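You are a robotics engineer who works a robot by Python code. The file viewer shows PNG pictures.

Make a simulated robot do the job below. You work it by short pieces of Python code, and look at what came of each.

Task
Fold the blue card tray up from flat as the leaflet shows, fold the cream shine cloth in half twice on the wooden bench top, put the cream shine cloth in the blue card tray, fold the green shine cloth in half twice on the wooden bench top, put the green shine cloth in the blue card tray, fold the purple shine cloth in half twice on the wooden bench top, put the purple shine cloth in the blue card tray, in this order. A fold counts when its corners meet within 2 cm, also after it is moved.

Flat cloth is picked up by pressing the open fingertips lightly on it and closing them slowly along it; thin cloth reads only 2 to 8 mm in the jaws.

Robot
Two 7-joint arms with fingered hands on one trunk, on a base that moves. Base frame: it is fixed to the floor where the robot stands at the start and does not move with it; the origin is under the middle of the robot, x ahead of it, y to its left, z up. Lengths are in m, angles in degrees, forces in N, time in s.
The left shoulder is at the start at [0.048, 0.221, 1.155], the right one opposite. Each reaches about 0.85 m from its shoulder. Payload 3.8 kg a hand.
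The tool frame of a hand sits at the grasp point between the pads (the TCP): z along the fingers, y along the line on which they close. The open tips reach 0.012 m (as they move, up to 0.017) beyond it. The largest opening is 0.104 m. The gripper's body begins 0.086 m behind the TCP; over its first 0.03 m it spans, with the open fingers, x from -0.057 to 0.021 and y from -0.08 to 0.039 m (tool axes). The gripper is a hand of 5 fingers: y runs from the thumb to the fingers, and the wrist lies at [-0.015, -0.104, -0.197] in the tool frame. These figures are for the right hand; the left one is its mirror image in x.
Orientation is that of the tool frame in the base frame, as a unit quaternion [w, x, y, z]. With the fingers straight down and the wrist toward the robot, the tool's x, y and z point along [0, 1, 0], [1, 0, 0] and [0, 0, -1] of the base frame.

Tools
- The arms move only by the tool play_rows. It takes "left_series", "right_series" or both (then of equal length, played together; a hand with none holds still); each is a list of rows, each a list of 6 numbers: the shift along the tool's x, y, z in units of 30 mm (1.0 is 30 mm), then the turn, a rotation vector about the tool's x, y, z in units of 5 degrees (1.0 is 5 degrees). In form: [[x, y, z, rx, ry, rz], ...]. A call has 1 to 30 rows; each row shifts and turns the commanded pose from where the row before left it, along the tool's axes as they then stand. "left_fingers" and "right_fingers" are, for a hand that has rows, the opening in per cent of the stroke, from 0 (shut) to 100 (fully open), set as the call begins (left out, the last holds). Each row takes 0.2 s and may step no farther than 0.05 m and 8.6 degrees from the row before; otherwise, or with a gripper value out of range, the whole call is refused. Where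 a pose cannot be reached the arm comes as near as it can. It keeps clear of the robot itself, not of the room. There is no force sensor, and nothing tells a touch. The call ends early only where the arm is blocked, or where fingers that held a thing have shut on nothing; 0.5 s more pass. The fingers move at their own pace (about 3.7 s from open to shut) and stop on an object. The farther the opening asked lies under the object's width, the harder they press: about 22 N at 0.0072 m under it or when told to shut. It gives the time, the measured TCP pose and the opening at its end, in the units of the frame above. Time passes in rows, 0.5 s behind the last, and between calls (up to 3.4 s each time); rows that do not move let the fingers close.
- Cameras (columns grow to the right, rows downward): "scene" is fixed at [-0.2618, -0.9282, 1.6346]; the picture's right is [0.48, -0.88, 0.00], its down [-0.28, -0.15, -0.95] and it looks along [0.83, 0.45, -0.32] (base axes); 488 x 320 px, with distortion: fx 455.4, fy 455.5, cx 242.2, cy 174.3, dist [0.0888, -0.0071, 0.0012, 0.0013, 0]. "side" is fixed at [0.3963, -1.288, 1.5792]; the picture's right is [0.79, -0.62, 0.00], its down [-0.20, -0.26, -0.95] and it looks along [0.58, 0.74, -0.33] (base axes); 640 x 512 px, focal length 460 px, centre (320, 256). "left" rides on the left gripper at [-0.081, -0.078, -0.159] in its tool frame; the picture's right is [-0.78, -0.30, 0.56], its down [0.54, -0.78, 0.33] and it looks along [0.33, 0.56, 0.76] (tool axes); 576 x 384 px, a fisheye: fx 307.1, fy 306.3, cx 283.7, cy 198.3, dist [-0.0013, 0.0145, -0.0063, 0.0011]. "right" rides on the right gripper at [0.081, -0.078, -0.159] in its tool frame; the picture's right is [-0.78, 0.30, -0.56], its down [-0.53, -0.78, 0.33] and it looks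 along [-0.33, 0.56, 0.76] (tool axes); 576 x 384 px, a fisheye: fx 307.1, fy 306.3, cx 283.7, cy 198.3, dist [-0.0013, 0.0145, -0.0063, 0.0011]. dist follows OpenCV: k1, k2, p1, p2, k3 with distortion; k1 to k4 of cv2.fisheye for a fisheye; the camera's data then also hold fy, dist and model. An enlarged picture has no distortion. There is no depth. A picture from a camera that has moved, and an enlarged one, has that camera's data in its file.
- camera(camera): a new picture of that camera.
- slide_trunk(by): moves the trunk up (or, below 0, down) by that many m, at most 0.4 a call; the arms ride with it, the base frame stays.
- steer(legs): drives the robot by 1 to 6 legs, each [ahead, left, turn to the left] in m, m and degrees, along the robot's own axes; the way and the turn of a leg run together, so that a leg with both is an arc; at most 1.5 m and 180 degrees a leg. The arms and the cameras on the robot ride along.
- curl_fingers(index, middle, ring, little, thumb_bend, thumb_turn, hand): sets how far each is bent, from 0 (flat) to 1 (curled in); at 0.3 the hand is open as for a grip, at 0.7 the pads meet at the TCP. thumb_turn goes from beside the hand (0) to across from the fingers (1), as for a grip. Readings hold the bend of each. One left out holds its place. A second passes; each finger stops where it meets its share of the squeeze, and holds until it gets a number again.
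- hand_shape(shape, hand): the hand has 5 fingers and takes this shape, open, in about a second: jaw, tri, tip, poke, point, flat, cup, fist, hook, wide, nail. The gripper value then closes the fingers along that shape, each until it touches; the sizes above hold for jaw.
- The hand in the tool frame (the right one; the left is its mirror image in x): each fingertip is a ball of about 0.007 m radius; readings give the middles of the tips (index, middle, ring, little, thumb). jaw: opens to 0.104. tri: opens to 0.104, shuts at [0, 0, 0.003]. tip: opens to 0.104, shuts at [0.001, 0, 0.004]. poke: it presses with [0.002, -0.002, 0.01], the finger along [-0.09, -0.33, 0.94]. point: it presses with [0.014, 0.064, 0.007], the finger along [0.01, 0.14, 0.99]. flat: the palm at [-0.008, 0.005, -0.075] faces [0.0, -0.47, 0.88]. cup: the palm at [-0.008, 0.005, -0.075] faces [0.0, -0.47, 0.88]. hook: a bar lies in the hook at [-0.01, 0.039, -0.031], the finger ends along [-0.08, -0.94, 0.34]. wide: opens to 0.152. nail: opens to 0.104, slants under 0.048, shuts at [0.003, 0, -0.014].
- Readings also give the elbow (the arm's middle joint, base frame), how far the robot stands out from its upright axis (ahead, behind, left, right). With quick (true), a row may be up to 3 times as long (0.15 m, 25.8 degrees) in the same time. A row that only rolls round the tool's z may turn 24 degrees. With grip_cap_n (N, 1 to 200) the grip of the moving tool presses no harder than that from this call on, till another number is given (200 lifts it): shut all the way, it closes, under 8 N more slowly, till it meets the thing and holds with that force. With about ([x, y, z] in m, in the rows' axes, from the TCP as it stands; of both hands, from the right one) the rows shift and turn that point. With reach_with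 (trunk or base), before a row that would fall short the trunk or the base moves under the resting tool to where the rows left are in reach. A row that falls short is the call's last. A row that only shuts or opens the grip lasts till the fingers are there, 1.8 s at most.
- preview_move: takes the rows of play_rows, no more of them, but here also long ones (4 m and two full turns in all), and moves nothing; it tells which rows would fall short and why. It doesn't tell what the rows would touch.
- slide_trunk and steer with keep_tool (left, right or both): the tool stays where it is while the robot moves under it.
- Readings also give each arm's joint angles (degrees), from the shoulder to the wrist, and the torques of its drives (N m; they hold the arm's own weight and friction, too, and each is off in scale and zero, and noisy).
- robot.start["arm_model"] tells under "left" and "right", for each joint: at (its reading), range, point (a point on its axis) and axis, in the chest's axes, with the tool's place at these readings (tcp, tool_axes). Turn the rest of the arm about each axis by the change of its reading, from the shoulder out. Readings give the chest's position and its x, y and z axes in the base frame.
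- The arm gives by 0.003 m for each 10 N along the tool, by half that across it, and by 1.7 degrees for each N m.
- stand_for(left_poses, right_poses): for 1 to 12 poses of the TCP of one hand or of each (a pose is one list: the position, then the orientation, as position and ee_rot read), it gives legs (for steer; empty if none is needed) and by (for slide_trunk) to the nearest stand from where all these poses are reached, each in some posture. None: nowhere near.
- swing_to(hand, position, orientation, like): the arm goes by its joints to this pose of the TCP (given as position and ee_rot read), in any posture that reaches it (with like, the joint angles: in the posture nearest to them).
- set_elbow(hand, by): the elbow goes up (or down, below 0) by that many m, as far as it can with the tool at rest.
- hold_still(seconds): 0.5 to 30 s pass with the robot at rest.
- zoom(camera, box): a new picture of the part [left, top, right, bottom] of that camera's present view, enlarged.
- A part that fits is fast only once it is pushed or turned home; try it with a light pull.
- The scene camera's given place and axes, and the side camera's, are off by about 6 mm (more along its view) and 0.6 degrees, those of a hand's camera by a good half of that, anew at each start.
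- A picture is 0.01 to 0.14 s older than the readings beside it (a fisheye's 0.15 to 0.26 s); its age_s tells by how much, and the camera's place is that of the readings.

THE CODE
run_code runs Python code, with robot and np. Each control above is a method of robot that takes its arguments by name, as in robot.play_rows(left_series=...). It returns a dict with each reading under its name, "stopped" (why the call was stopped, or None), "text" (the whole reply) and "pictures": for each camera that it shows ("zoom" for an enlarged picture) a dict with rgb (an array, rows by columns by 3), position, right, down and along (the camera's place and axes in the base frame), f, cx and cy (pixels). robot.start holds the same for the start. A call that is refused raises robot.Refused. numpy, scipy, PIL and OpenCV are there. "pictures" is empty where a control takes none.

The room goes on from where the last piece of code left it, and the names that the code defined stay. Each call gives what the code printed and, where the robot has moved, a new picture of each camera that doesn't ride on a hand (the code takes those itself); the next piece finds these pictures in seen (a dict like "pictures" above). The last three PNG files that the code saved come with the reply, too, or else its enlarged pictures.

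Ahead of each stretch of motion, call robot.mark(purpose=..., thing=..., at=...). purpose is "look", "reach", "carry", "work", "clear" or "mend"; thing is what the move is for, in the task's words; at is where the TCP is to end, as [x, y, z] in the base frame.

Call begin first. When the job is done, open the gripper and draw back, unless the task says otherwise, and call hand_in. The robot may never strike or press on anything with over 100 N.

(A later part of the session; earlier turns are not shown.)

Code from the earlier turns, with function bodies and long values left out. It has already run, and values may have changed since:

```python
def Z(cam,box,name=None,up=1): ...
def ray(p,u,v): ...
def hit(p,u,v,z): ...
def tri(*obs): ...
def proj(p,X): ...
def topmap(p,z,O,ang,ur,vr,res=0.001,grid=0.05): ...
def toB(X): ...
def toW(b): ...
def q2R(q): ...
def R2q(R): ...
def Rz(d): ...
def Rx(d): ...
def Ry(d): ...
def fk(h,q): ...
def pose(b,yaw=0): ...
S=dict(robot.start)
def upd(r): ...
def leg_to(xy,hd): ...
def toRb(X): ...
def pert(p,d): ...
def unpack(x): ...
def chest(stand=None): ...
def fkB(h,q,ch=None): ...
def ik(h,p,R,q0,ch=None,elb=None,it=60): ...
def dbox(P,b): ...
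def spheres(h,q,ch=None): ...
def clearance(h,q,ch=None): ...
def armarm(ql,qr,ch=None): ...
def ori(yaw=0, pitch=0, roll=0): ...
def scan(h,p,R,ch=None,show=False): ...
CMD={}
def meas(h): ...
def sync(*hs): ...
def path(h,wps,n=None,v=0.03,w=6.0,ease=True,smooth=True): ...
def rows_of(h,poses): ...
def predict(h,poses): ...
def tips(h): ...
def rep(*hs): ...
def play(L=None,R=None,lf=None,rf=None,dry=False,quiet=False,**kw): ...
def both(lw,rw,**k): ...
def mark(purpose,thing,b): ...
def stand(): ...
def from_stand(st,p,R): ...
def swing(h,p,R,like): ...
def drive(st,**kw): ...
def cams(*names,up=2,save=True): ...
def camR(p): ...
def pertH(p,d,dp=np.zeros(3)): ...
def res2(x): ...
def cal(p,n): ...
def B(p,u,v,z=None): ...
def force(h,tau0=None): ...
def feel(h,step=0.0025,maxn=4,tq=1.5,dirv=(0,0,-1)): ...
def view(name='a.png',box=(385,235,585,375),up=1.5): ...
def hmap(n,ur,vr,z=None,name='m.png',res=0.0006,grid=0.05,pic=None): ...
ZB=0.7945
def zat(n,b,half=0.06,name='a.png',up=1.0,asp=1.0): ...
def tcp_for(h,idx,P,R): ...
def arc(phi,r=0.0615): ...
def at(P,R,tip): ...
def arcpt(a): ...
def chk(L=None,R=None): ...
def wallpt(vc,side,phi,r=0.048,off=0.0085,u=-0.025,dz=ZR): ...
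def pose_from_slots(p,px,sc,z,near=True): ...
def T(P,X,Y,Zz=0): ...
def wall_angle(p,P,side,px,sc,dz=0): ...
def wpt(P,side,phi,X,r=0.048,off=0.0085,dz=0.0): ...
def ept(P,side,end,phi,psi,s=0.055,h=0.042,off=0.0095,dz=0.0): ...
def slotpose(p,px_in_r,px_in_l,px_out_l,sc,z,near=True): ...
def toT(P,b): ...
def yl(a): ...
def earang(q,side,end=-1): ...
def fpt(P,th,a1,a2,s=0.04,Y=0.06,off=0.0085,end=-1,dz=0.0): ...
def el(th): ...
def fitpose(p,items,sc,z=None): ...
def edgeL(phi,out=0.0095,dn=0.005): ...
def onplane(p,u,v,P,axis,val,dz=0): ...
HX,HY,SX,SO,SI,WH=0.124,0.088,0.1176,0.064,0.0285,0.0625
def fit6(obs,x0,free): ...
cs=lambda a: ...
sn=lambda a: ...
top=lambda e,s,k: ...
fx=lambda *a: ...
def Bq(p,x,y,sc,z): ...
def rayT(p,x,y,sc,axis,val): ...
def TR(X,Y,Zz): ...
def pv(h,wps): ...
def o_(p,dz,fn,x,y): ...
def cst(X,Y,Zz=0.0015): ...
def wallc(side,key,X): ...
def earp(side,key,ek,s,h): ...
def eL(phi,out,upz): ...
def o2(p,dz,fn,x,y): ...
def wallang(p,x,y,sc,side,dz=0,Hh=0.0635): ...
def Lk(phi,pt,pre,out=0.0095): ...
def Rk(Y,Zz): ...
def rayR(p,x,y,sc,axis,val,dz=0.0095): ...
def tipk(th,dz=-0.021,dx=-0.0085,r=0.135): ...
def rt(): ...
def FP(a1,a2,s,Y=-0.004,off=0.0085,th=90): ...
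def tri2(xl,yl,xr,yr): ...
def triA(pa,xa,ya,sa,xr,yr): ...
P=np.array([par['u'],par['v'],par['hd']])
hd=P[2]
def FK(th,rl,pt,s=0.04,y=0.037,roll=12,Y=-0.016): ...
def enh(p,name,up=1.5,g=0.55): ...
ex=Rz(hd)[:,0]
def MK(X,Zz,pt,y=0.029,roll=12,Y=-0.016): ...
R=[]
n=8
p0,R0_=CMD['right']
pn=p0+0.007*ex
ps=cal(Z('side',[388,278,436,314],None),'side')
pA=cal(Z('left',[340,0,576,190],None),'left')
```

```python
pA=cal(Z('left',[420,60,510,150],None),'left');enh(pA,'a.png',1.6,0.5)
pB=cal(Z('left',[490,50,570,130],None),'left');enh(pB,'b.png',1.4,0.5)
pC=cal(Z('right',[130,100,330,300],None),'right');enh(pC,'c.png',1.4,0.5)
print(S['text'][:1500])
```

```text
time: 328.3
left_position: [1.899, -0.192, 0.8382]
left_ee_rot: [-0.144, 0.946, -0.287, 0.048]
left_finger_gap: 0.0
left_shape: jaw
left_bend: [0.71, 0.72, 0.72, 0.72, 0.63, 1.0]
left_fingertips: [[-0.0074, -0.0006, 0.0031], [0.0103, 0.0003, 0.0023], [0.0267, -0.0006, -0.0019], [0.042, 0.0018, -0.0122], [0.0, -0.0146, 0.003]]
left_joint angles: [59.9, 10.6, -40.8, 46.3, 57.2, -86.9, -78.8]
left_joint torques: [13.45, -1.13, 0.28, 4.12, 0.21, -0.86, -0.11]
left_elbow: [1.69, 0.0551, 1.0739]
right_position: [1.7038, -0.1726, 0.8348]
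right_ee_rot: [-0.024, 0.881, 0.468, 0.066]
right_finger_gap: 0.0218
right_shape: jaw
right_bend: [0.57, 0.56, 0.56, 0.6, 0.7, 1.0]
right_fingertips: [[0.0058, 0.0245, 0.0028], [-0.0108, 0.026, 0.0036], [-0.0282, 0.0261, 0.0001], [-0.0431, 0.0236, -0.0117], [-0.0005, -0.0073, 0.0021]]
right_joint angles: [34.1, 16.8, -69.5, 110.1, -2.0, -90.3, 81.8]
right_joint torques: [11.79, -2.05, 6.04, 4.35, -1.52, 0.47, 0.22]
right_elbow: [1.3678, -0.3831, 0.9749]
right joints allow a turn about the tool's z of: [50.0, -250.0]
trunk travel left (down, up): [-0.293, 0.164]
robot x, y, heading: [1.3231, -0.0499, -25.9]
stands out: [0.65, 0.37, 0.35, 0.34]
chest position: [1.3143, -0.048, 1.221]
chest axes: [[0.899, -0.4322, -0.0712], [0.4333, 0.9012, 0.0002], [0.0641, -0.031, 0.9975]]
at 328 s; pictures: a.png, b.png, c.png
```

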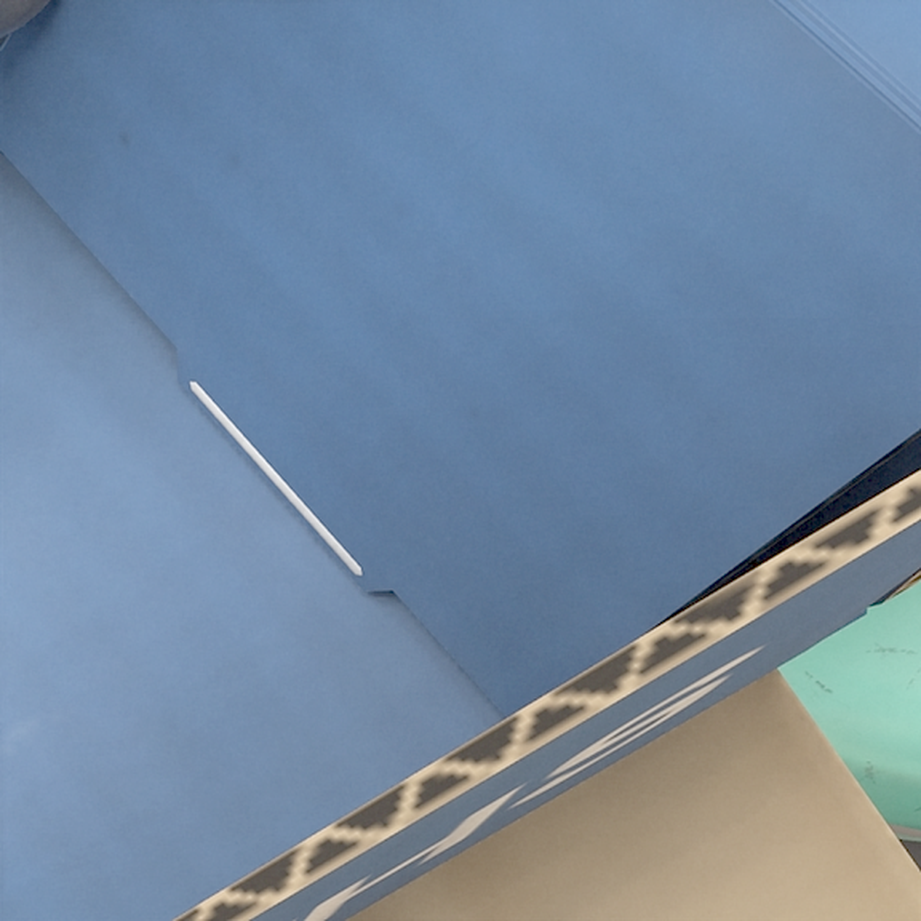

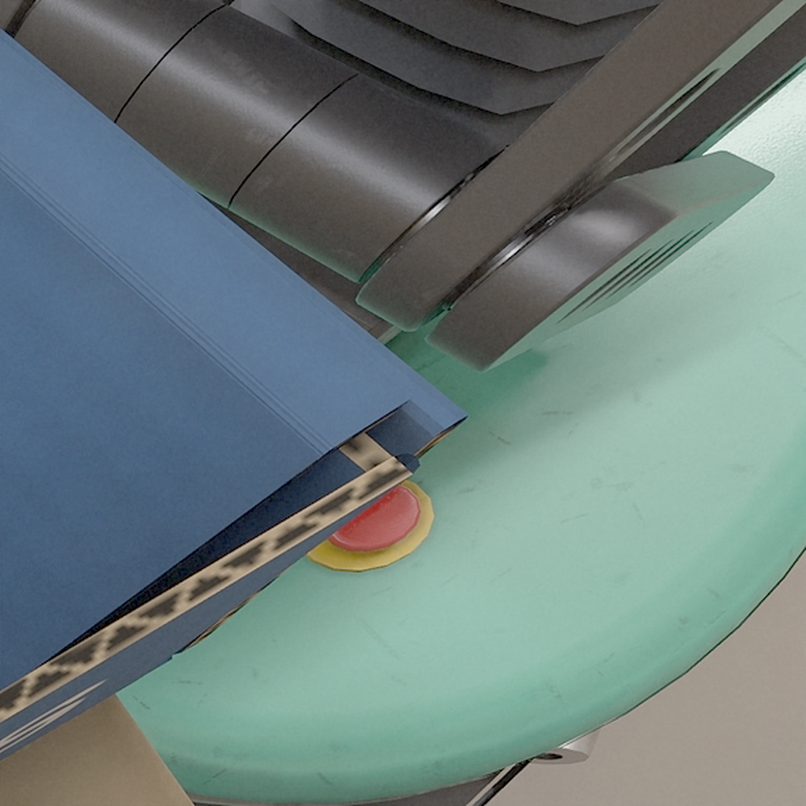

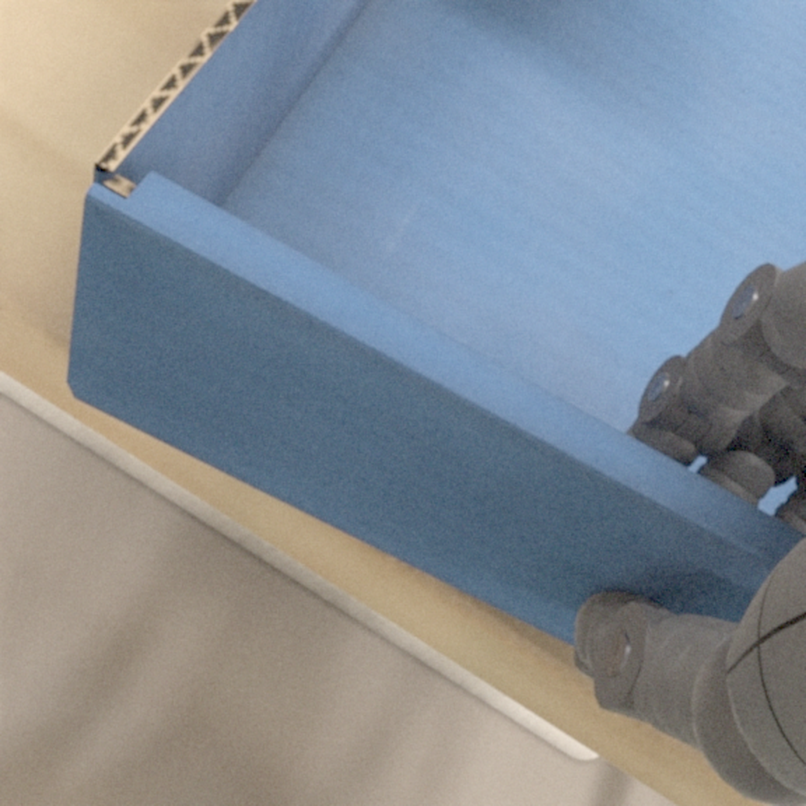

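```python
for zz in(0.003,0.006): print(rayR(pA,193,385,1.6,2,zz,0),rayR(pA,360,571,1.6,2,zz,0))
print('hinge3',rayR(pB,330,450,1.4,1,0.0835,0),'hinge2',rayR(pB,467,418,1.4,2,0.0655,0))
mark('work','blue card tray',CMD['right'][0])
upd(robot.curl_fingers(index=0.68,middle=0.68,ring=0.68,hand='right'));rep();print(rt(),S['right_bend'],S['stopped'])
pA=cal(Z('left',[340,0,576,190],None),'left');enh(pA,'c.png',1.6)
```

```text
[-0.0929  0.0356  0.003 ] [-0.0935  0.0626  0.003 ]
[-0.092   0.0367  0.006 ] [-0.0925  0.0633  0.006 ]
hinge3 [-0.1294  0.0835  0.0401] hinge2 [-0.1234  0.092   0.0655]
left p [0.1627 0.4976 0.8382] err mm [ 0.6 -0.5  3.5] rot [-0.3 -0.4 -0. ] gap 0.0 q [59.9, 10.5, -40.8, 46.3, 57.2, -86.9, -78.8] elb [-0.157  0.548  1.074] (0.062, 'elb', 'upper')
right p [0.0026 0.385  0.8362] err mm [-4.  -0.6  0.5] rot [ 0.  -0.6  0.6] gap 0.0175 q [34.2, 16.9, -69.6, 110.2, -2.4, -90.3, 81.7] elb [-0.113  0.005  0.975] (0.088, 'palm2', 'bench')
[[-0.0899, 0.0008, 0.0266], [-0.0892, -0.0173, 0.0242], [-0.0884, -0.0348, 0.0252], [-0.0925, -0.0503, 0.0369], [-0.1228, -0.0058, 0.027]] [0.55, 0.55, 0.56, 0.6, 0.7, 1.0] None
at 329 s; pictures: scene, side, c.png
```

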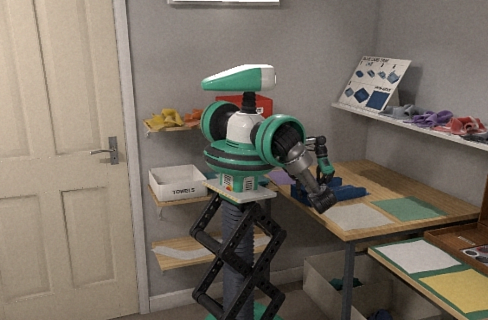

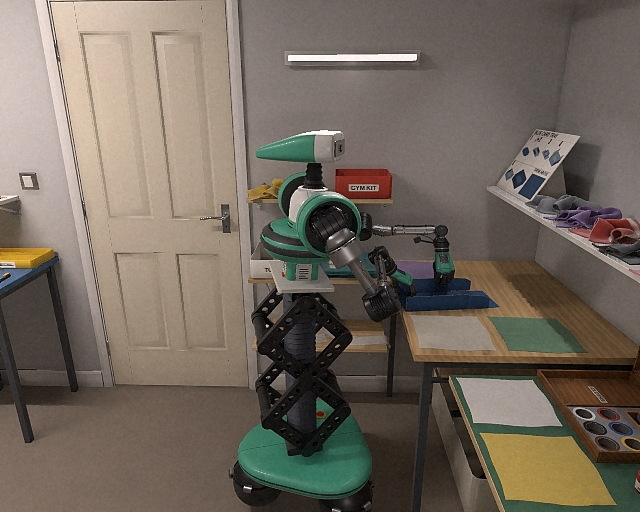

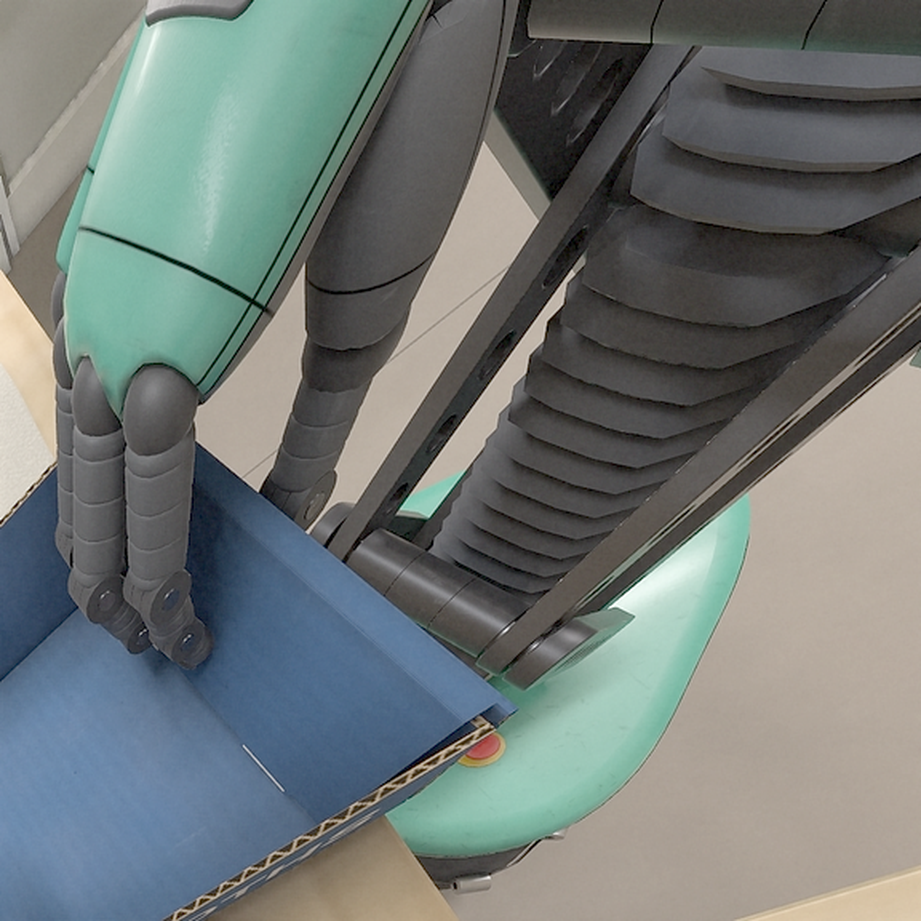

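```python
Rp=ori(hd,0,6)
def TK(X,Zz,y,R_=Rp): return at(TR(X,-0.006,Zz),R_,(0,-y,0.003))
mark('work','blue card tray',TK(-0.121,0.013,0.0125)[0])
play(R=path('right',[TK(-0.126,0.026,0.021),TK(-0.126,0.014,0.022)],n=4),rf=28,quiet=True);print(rt(),S['right_bend'])
R=[TK(-0.122,0.0135,max(0.022-0.0142*max(0,i*0.2-0.1),0.0125)) for i in range(1,9)]
play(R=R,rf=0,grip_cap_n=40);rep('left');print(rt(),S['right_bend'])
pA=cal(Z('left',[340,0,576,190],None),'left');enh(pA,'c.png',1.6)
```

```text
[[-0.078, 0.0006, 0.0135], [-0.0742, -0.0179, 0.0114], [-0.0756, -0.0347, 0.0138], [-0.078, -0.0495, 0.0238], [-0.1291, -0.006, 0.0134]] [0.54, 0.52, 0.53, 0.56, 0.55, 1.0]
right p [0.005  0.3852 0.8197] err mm [-2.6 -0.7 -2.3] rot [-0.   0.1  0.1] gap 0.0208 q [34.8, 15.7, -70.3, 106.6, -1.2, -90.1, 81.6] elb [-0.113  0.012  0.976] (0.073, 'palm2', 'bench')
left p [0.1625 0.4982 0.8377] err mm [ 0.4 -0.   3. ] rot [-0.3 -0.3  0.1] gap 0.0 q [59.8, 10.6, -40.9, 46.3, 57.1, -86.9, -78.7] elb [-0.158  0.547  1.074] (0.061, 'elb', 'upper')
[[-0.0969, 0.0, 0.0127], [-0.095, -0.0163, 0.011], [-0.0938, -0.0345, 0.012], [-0.0948, -0.0498, 0.0218], [-0.12, -0.0062, 0.0135]] [0.64, 0.63, 0.62, 0.64, 0.65, 1.0]
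at 333 s; pictures: scene, side, c.png
```

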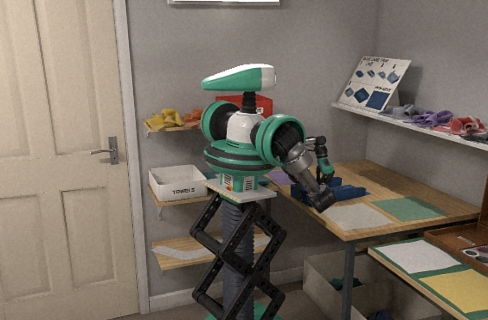

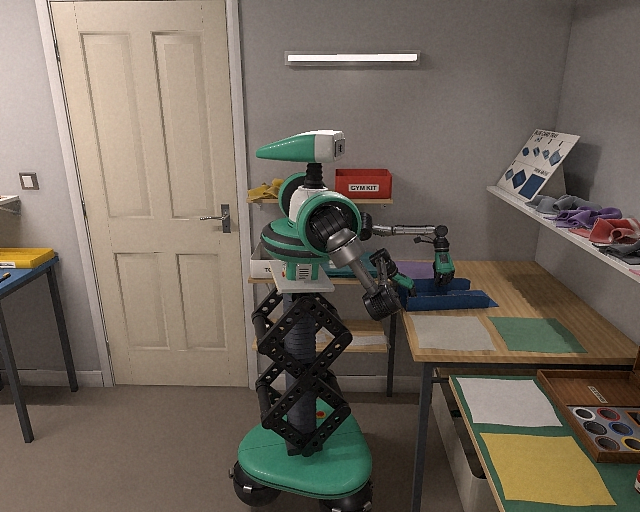

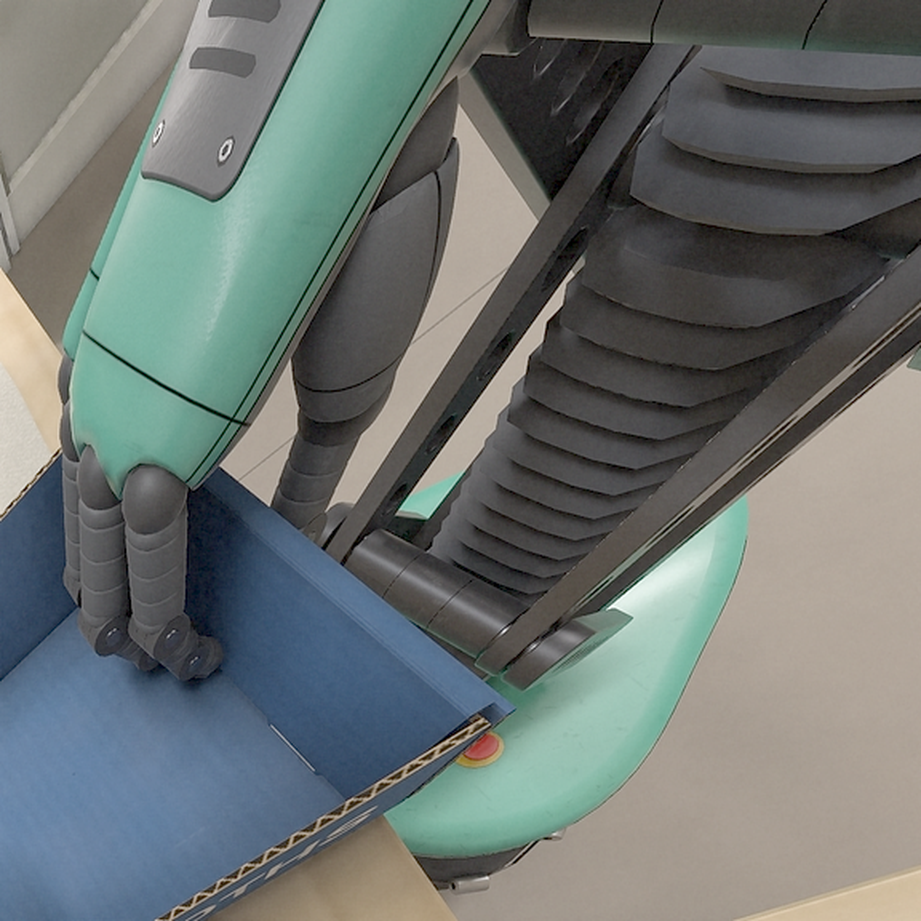

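```python
pA=cal(Z('left',[450,60,520,130],None),'left');enh(pA,'a.png',1.6,0.5)
ps=cal(Z('side',[392,278,428,314],None),'side');enh(ps,'b.png',1.2)
pC=cal(Z('right',[110,60,330,280],None),'right');enh(pC,'c.png',1.4,0.5)
print(S['text'][-300:])
```

```text
bout the tool's z of: [50.0, -250.0]
trunk travel left (down, up): [-0.293, 0.164]
robot x, y, heading: [1.3231, -0.0499, -25.9]
stands out: [0.65, 0.37, 0.35, 0.33]
chest position: [1.3142, -0.0484, 1.2216]
chest axes: [[0.8989, -0.4323, -0.0712], [0.4334, 0.9012, 0.0001], [0.0641, -0.031, 0.9975]]
at 333 s; pictures: a.png, b.png, c.png
```

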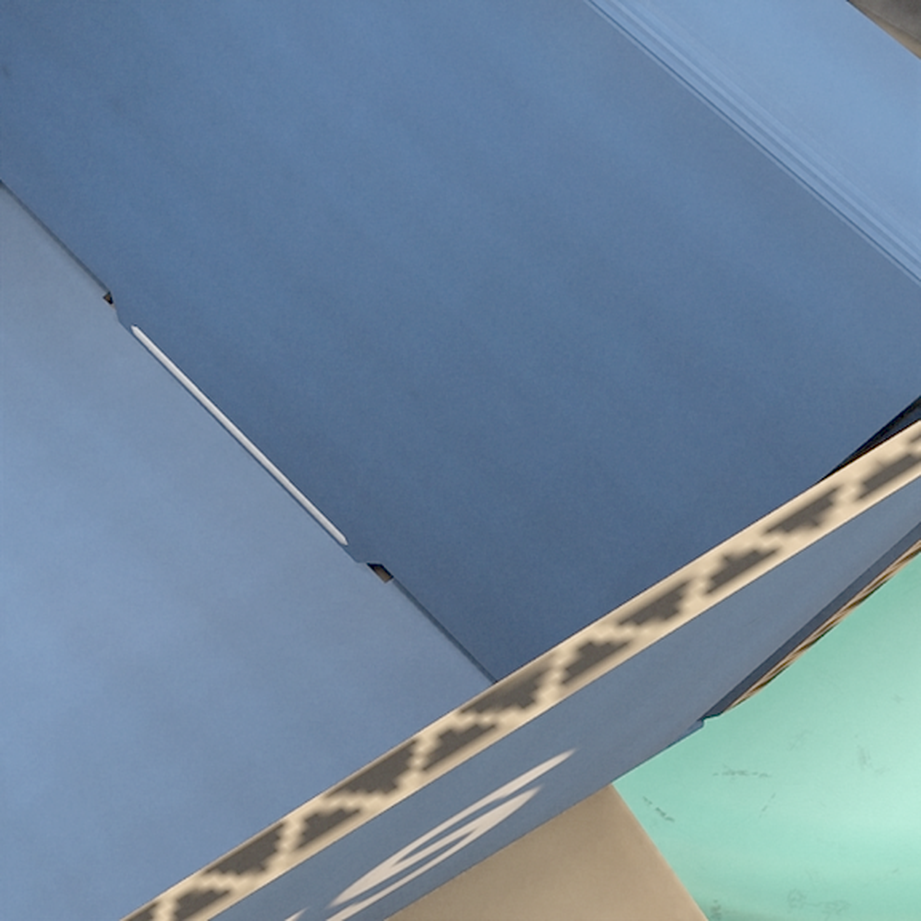

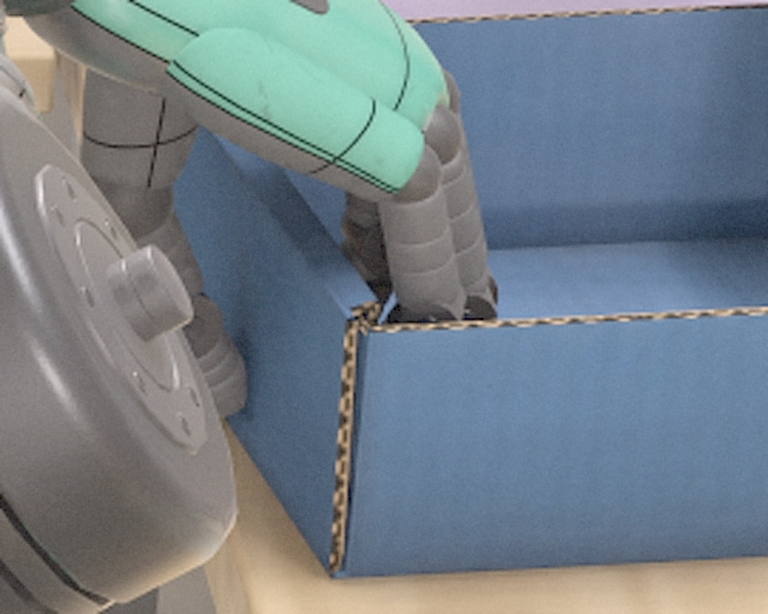

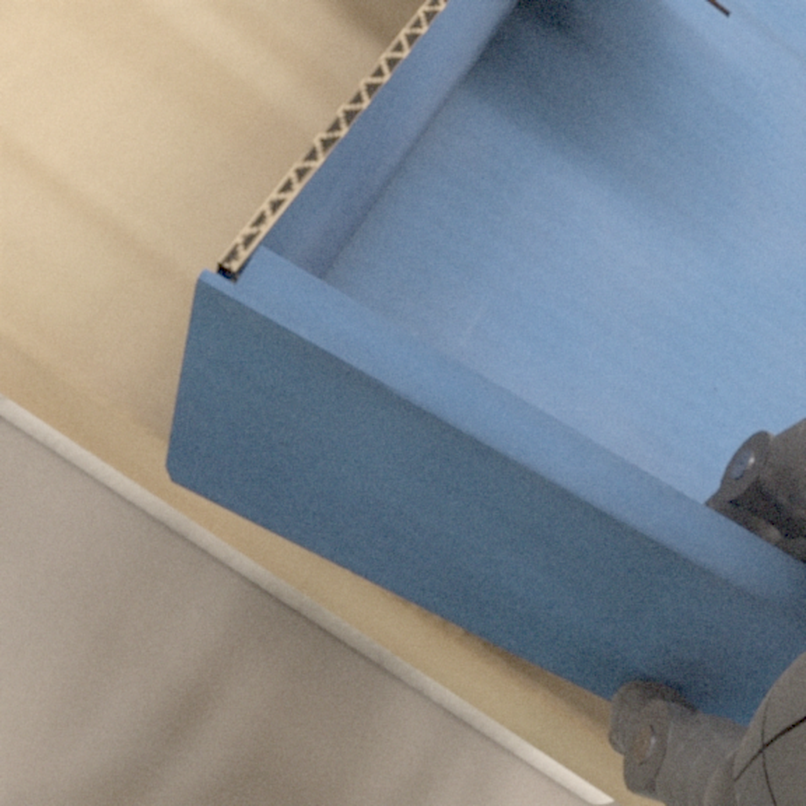

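```python
pl=cal(cams('left',save=False)['left'],'left')
pA=cal(Z('left',[450,60,520,130],None),'left')
obs=[(pA,0,cst(-SX+0.002,SI),np.array([104,298])/1.6),(pA,0,cst(-SX+0.002,SO),np.array([385,583])/1.6),(pA,0,cst(-HX+0.003,HY),np.array([706,718])/1.6)]
for o in obs[:2]: print(toT(P,B(pA,*o[3],ZB+0.003)).round(4))
tipP=np.array([-0.002,-0.002,0.003])
RP=ori(hd-90,22)
p0,R0_=CMD['left']
l1=(p0+[-0.005,0.0,0.05],R0_);l2=at(T(P,-0.07,0.085,0.11),ori(hd-90,12),tipP);l3=at(T(P,-0.114,0.058,0.088),RP,tipP);l4=at(T(P,-0.114,0.058,0.065),RP,tipP)
print(chk(path('left',[l1,l2,l3,l4]),None),pv('left',[l1,l2,l3,l4])[:150])
```

```text
[-0.1108  0.0303  0.0015]
[-0.1119  0.0668  0.0015]
 chk left err 0.0 (0.041, 'elb', 'upper') [ 19.  28. -14.  92.  89. -91. -78.] [-0.333  0.597  0.974]
 armarm (0.038, 'elb', 'cam')
True every row is in reach | left fingertips at the last pose, as now bent (base frame): [[1.738, -0.117, 0.861], [1.751, -0.128, 0.862], [1.766, -0.134, 0
at 333 s; pictures: scene, side, 559_zoom.png
```

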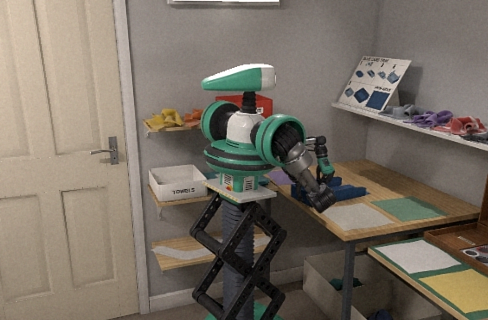

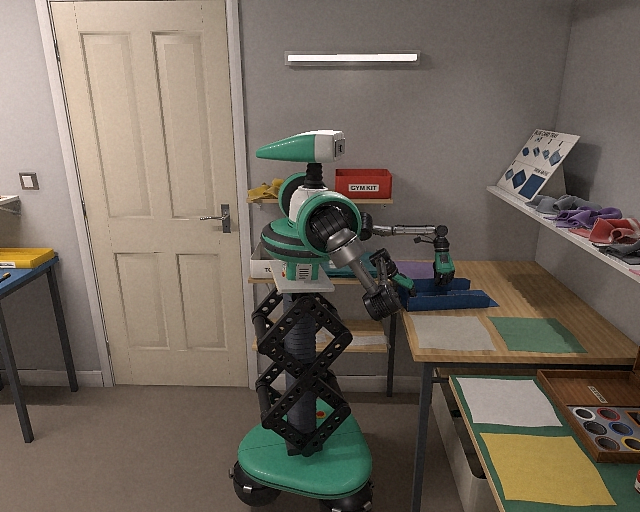

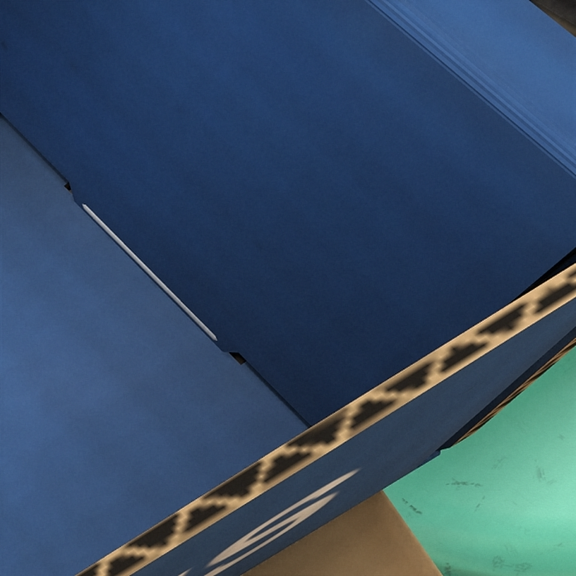

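```python
P=np.r_[T(P,0.0045,0.002)[:2],P[2]]
p0,R0_=CMD['left']
l1=(p0+[-0.012,0.0,0.052],ori(hd-90,-10))
mark('clear','blue card tray',l1[0])
play(L=[(p0,R0_)]*3+path('left',[l1],n=4),lf=30,quiet=True)
upd(robot.hand_shape(shape='poke',hand='left'));print(np.array(S['left_fingertips']))
tipP=np.array(S['left_fingertips'][0])
l2=at(T(P,-0.07,0.08,0.105),ori(hd-90,12),tipP);l3=at(T(P,-0.118,0.056,0.090),RP,tipP)
L=path('left',[l2,l3],v=0.035)
if chk(L,None):
    mark('reach','blue card tray',l3[0])
    play(L=L);rep('right');print(toT(P,tips('left')[0]).round(4),np.array(S['left_fingertips']))
    pc=cams(up=1.5)
    p1=zat('left',tips('left')[0],0.05,None);enh(p1,'a.png',1.4)
    ps=cal(Z('side',[385,266,433,314],None),'side');enh(ps,'b.png',1.2)
```

```text
[[-0.0007  0.0063  0.0044]
 [ 0.0095 -0.0039 -0.0406]
 [ 0.0252 -0.0067 -0.0524]
 [ 0.0372 -0.0076 -0.0551]
 [-0.0097  0.0017 -0.0397]]
 chk left err 0.0 (0.04, 'elb', 'upper') [ 20.  28. -12.  95.  90. -93. -76.] [-0.332  0.603  0.977]
 armarm (0.042, 'palm2', 'cam')
left p [-0.0043  0.4576  0.888 ] err mm [-0.7  0.7  0.3] rot [ 0.1 -0.2  0.3] gap 0.0 q [19.7, 28.6, -12.1, 95.2, 90.2, -92.9, -75.6] elb [-0.334  0.604  0.977] (0.059, 'elb', 'towel')
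right p [0.0063 0.3856 0.8206] err mm [-1.3 -0.2 -1.4] rot [0.1 0.  0.2] gap 0.0112 q [34.8, 15.8, -70.2, 106.7, -1.2, -89.9, 81.5] elb [-0.112  0.011  0.976] (0.074, 'palm2', 'bench')
[-0.121   0.0633  0.0887] [[-0.0031 -0.0003  0.0034]
 [ 0.0092 -0.0036 -0.0471]
 [ 0.0241 -0.0064 -0.0541]
 [ 0.0379 -0.0084 -0.0626]
 [-0.0064 -0.0031 -0.0404]]
at 340 s; pictures: scene, side, h.png, a.png, b.png
```

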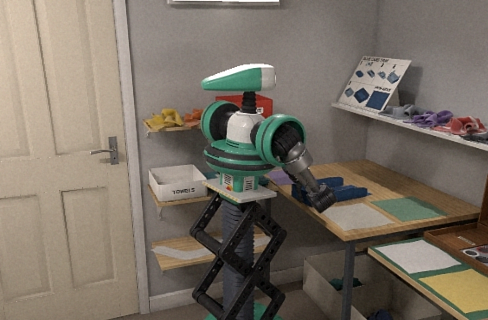

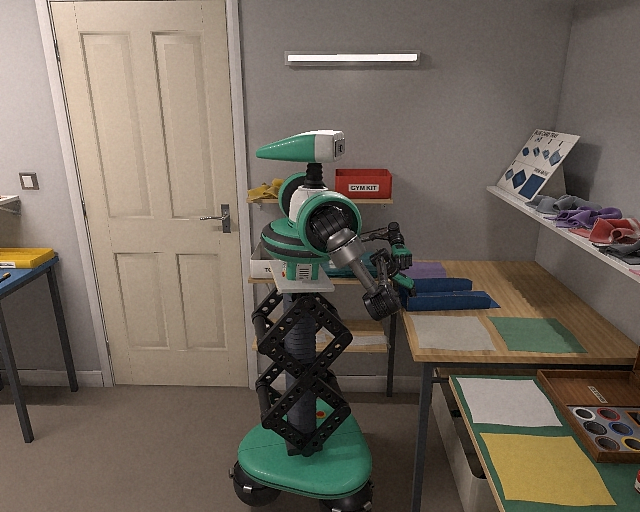

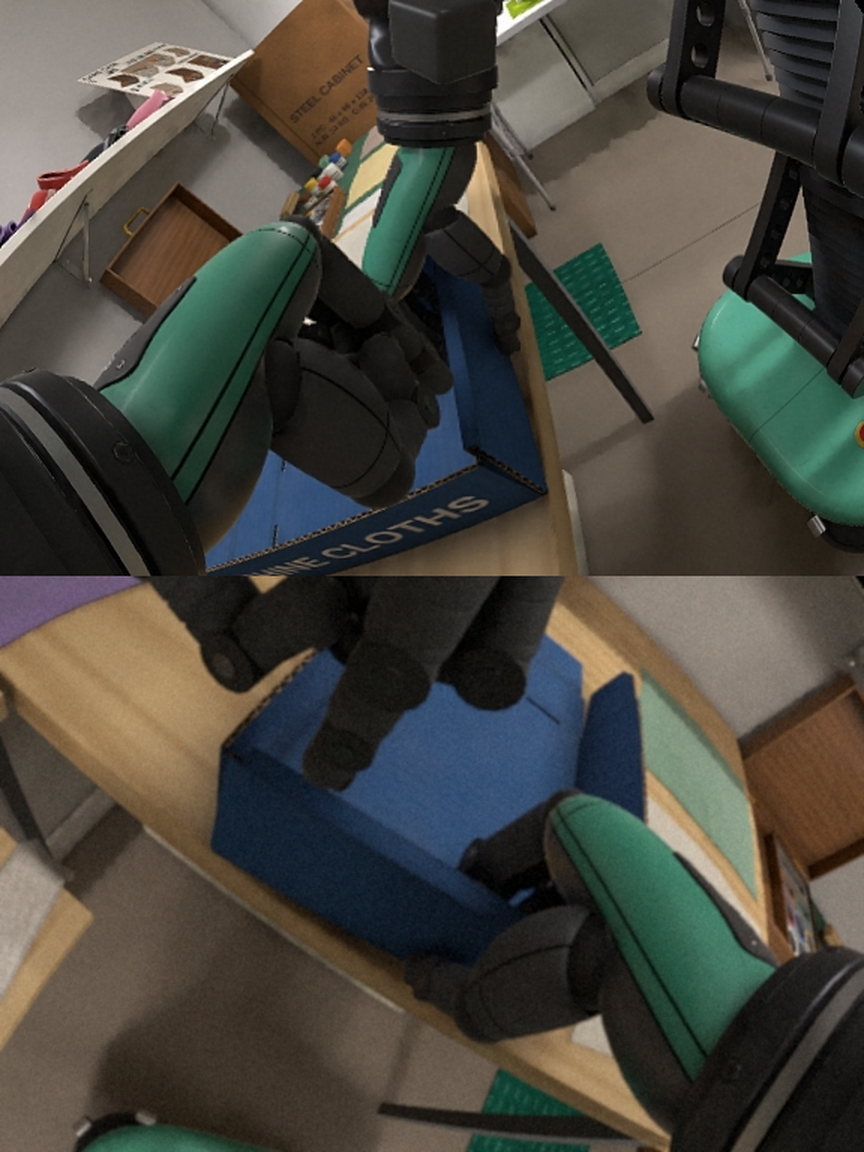

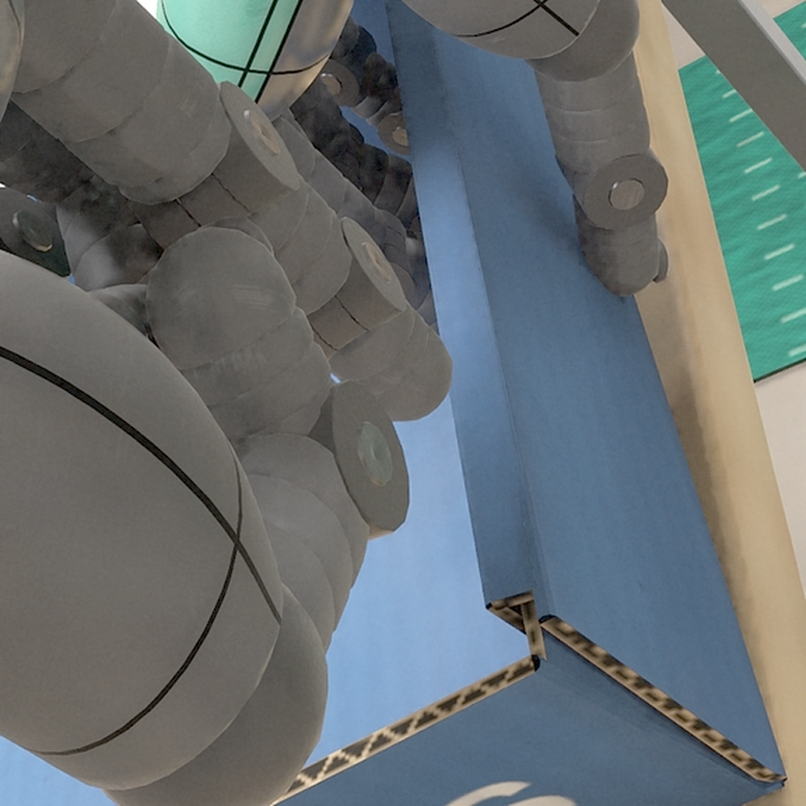

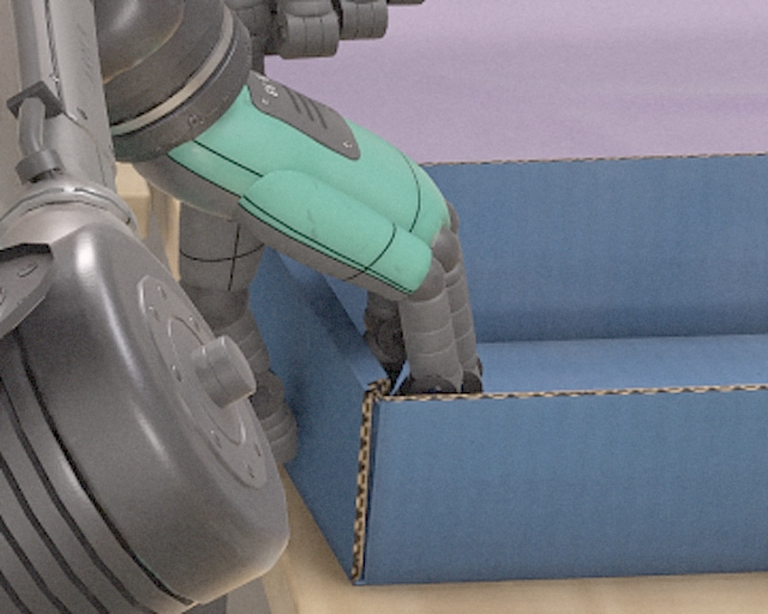

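```python
print('base corner',rayR(p1,785,781,1.4,2,0.0,0),'wall top corner',rayR(p1,538,662,1.4,2,0.0635,0))
print('hinge2',rayR(p1,542,618,1.4,2,0.0655,0),rayR(p1,462,140,1.4,2,0.0655,0),'ridge',rayR(p1,484,600,1.4,2,0.070,0),rayR(p1,412,170,1.4,2,0.070,0))
print('ridge by Y',rayR(p1,484,600,1.4,1,0.0835,0),'hinge2 by Y',rayR(p1,542,618,1.4,1,0.0895,0))
print('tip proj',proj(p1,toW(tips('left')[0]))*1.4,'seen',rayR(p1,408,375,1.4,2,0.0887,0))
prr=cal(pc['right'],'right')
print('tip by right cam',rayR(prr,329,765-576,1.5,2,0.0887),'ridge',rayR(prr,400,855-576,1.5,2,0.070))
```

```text
base corner [-0.1235  0.0862  0.    ] wall top corner [-0.1202  0.094   0.0635]
hinge2 [-0.1229  0.09    0.0655] [-0.1245 -0.0068  0.0655] ridge [-0.1176  0.087   0.07  ] [-0.116  -0.0011  0.07  ]
ridge by Y [-0.1149  0.0835  0.0655] hinge2 by Y [-0.1226  0.0895  0.0649]
tip proj [[399.9515 374.1891]] seen [-0.1222  0.0642  0.0887]
tip by right cam [-0.1187  0.0609  0.0887] ridge [-0.118   0.0306  0.07  ]
at 340 s; pictures: none, as the robot has not moved
```

```python
tipP=np.array(S['left_fingertips'][0]);ex=Rz(P[2])[:,0]
def PK(Zz): return at(T(P,-0.1175,0.056,Zz),RP,tipP)
mark('work','blue card tray',PK(0.062)[0])
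play(L=path('left',[PK(0.076)],n=3),quiet=True);print(toT(P,tips('left')[0]).round(4))
for Zz in(0.071,0.066,0.061):
    play(L=[PK(Zz)],quiet=True);print(Zz,toT(P,tips('left')[0]).round(4),((meas('left')[0]-CMD['left'][0])*1000).round(1),np.array(S['left_fingertips'][0]),rt()[0],rt()[4])
p1=zat('left',tips('left')[0],0.05,None);enh(p1,'a.png',1.4)
ps=cal(Z('side',[392,278,428,314],None),'side');enh(ps,'b.png',1.2)
```

```text
[-0.1181  0.0559  0.0754]
0.071 [-0.1176  0.0564  0.0732] [-0.2  0.3  2.2] [-0.0031 -0.0003  0.0034] [-0.1022, -0.0025, 0.0119] [-0.1212, -0.008, 0.0131]
0.066 [-0.1166  0.0569  0.0725] [-0.7  0.9  6.3] [-0.0017 -0.0002  0.0033] [-0.1027, -0.0029, 0.0115] [-0.122, -0.0077, 0.0133]
0.061 [-0.117  0.056  0.073] [-0.5  1.5 11. ] [-0.0023  0.0015  0.0031] [-0.1029, -0.0029, 0.0113] [-0.1224, -0.0074, 0.0143]
at 342 s; pictures: scene, side, a.png, b.png
```

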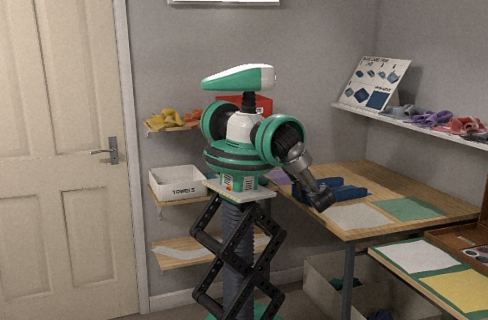

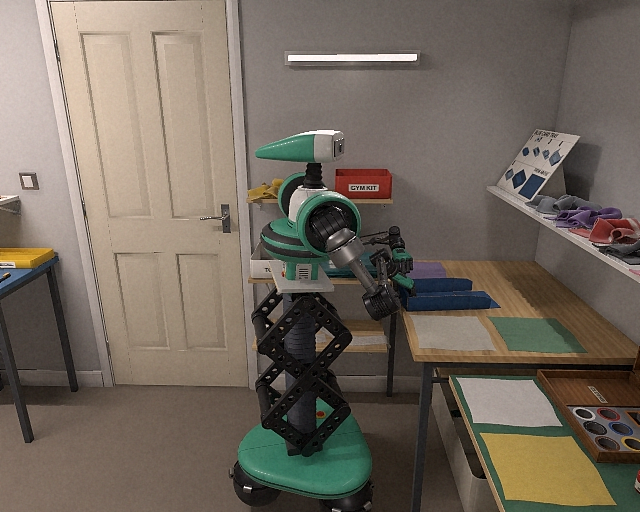

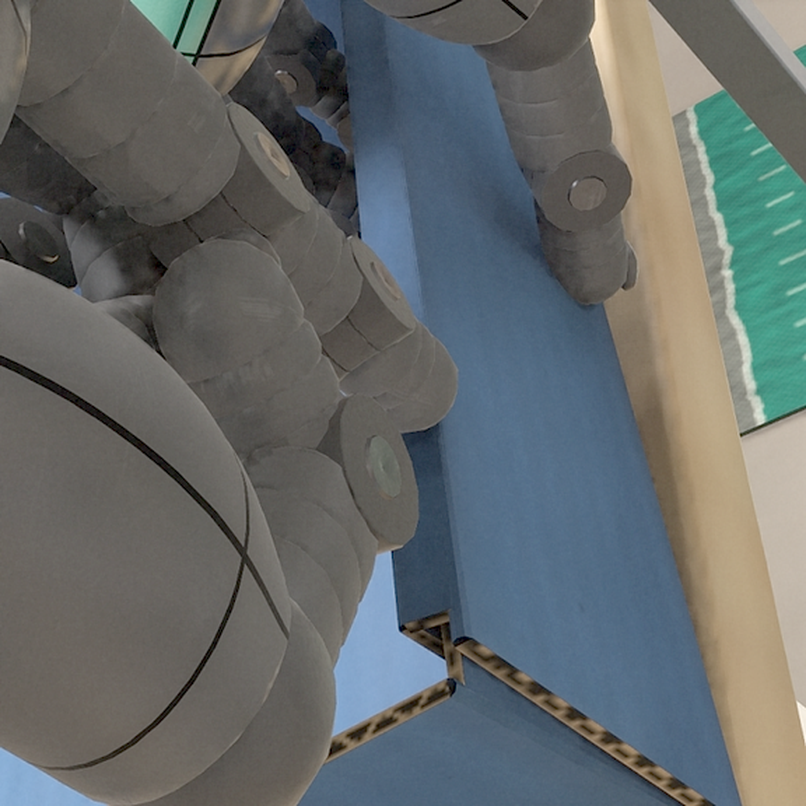

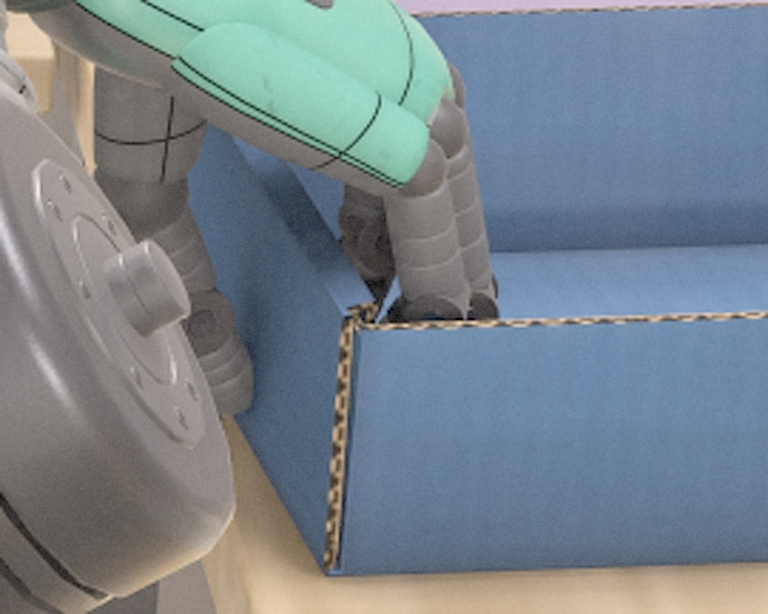

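```python
def force(h,t0):
    p,R_,pts,axs=fkB(h,S[h+'_joint angles']);tp=tips(h)[0]
    J=np.array([np.cross(axs[i],tp-pts[i]) for i in range(7)]);d=np.array(S[h+'_joint torques'])-t0
    return np.linalg.lstsq(J,d,rcond=None)[0].round(1),d.round(2)
t0=np.array(S['left_joint torques']);print(t0)
for Zz in(0.056,):
    play(L=[PK(Zz)],quiet=True);print(Zz,toT(P,tips('left')[0]).round(4),((meas('left')[0]-CMD['left'][0])*1000).round(1),np.array(S['left_fingertips'][0]),rt()[0],rt()[4],force('left',t0))
p1=zat('left',tips('left')[0],0.05,None);enh(p1,'a.png',1.4)
ps=cal(Z('side',[392,278,428,314],None),'side');enh(ps,'b.png',1.2)
```

```text
[ 2.9   2.3  -2.68  0.69 -2.53  0.31 -0.57]
0.056 [-0.1171  0.0564  0.0728] [-0.7  1.9 15.8] [-0.0023  0.0015  0.0031] [-0.1033, -0.003, 0.0115] [-0.121, -0.0073, 0.0143] (array([  2.8,  -1.4, -10.6]), array([-3.24,  0.04, -1.88, -2.55, -1.79,  0.27, -0.17]))
at 343 s; pictures: scene, side, a.png, b.png
```

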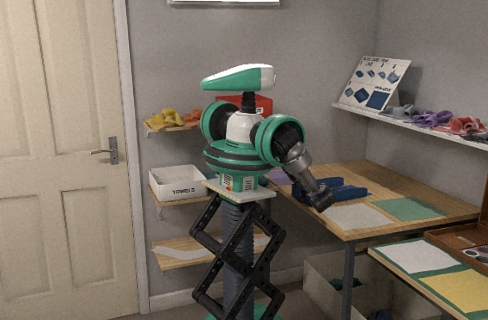

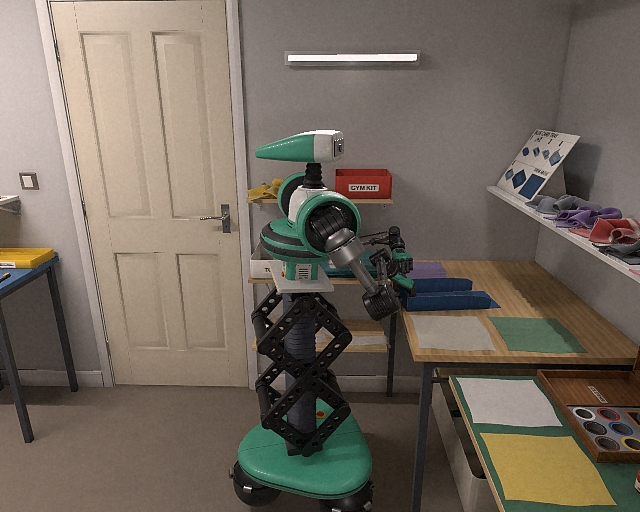

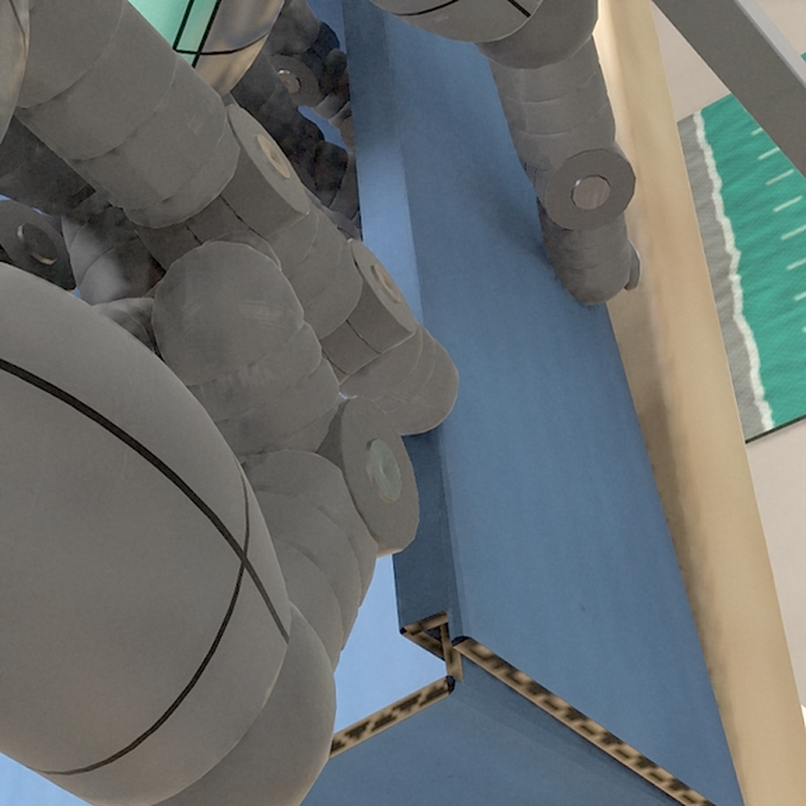

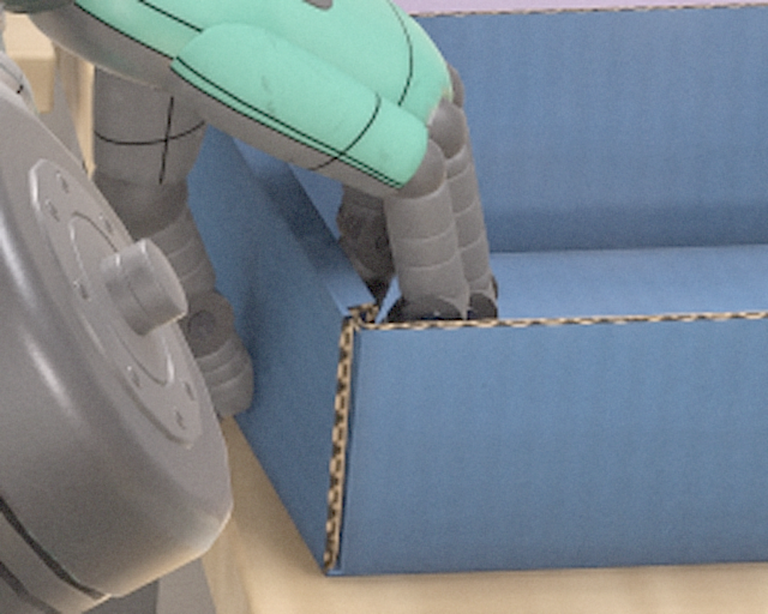

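```python
l1=PK(0.10);l2=at(T(P,0.05,0.05,0.085),ori(hd-90,-8),tipP)
L=path('left',[l1,l2],v=0.035)
if chk(L,None):
    mark('clear','blue card tray',l2[0])
    play(L=L);rep('right');print(rt())
    pc=cams('left',up=1.5)
    pA=zat('left',T(P,-0.117,0.045,0.005),0.035,None);enh(pA,'a.png',1.6,0.5)
```

```text
chk left err 0.0001 (0.054, 'elb', 'upper') [ 61.  10. -37.  48.  64. -90. -78.] [-0.155  0.546  1.082]
 armarm (0.035, 'elb', 'cam')
left p [0.1669 0.4623 0.8844] err mm [-0.3  0.6  0.1] rot [ 0.   0.1 -0.2] gap 0.0 q [60.6, 10.2, -36.4, 50.1, 63.8, -91.0, -77.2] elb [-0.155  0.548  1.079] (0.058, 'elb', 'upper')
right p [0.0064 0.386  0.8205] err mm [-1.2  0.1 -1.5] rot [0.1 0.1 0.1] gap 0.0102 q [34.8, 15.7, -70.2, 106.6, -1.1, -90.0, 81.5] elb [-0.112  0.011  0.976] (0.074, 'palm2', 'bench')
[[-0.1033, -0.0031, 0.0118], [-0.1021, -0.0172, 0.012], [-0.1012, -0.0356, 0.0137], [-0.1004, -0.0509, 0.0238], [-0.122, -0.0073, 0.0127]]
at 345 s; pictures: scene, side, h.png, a.png
```

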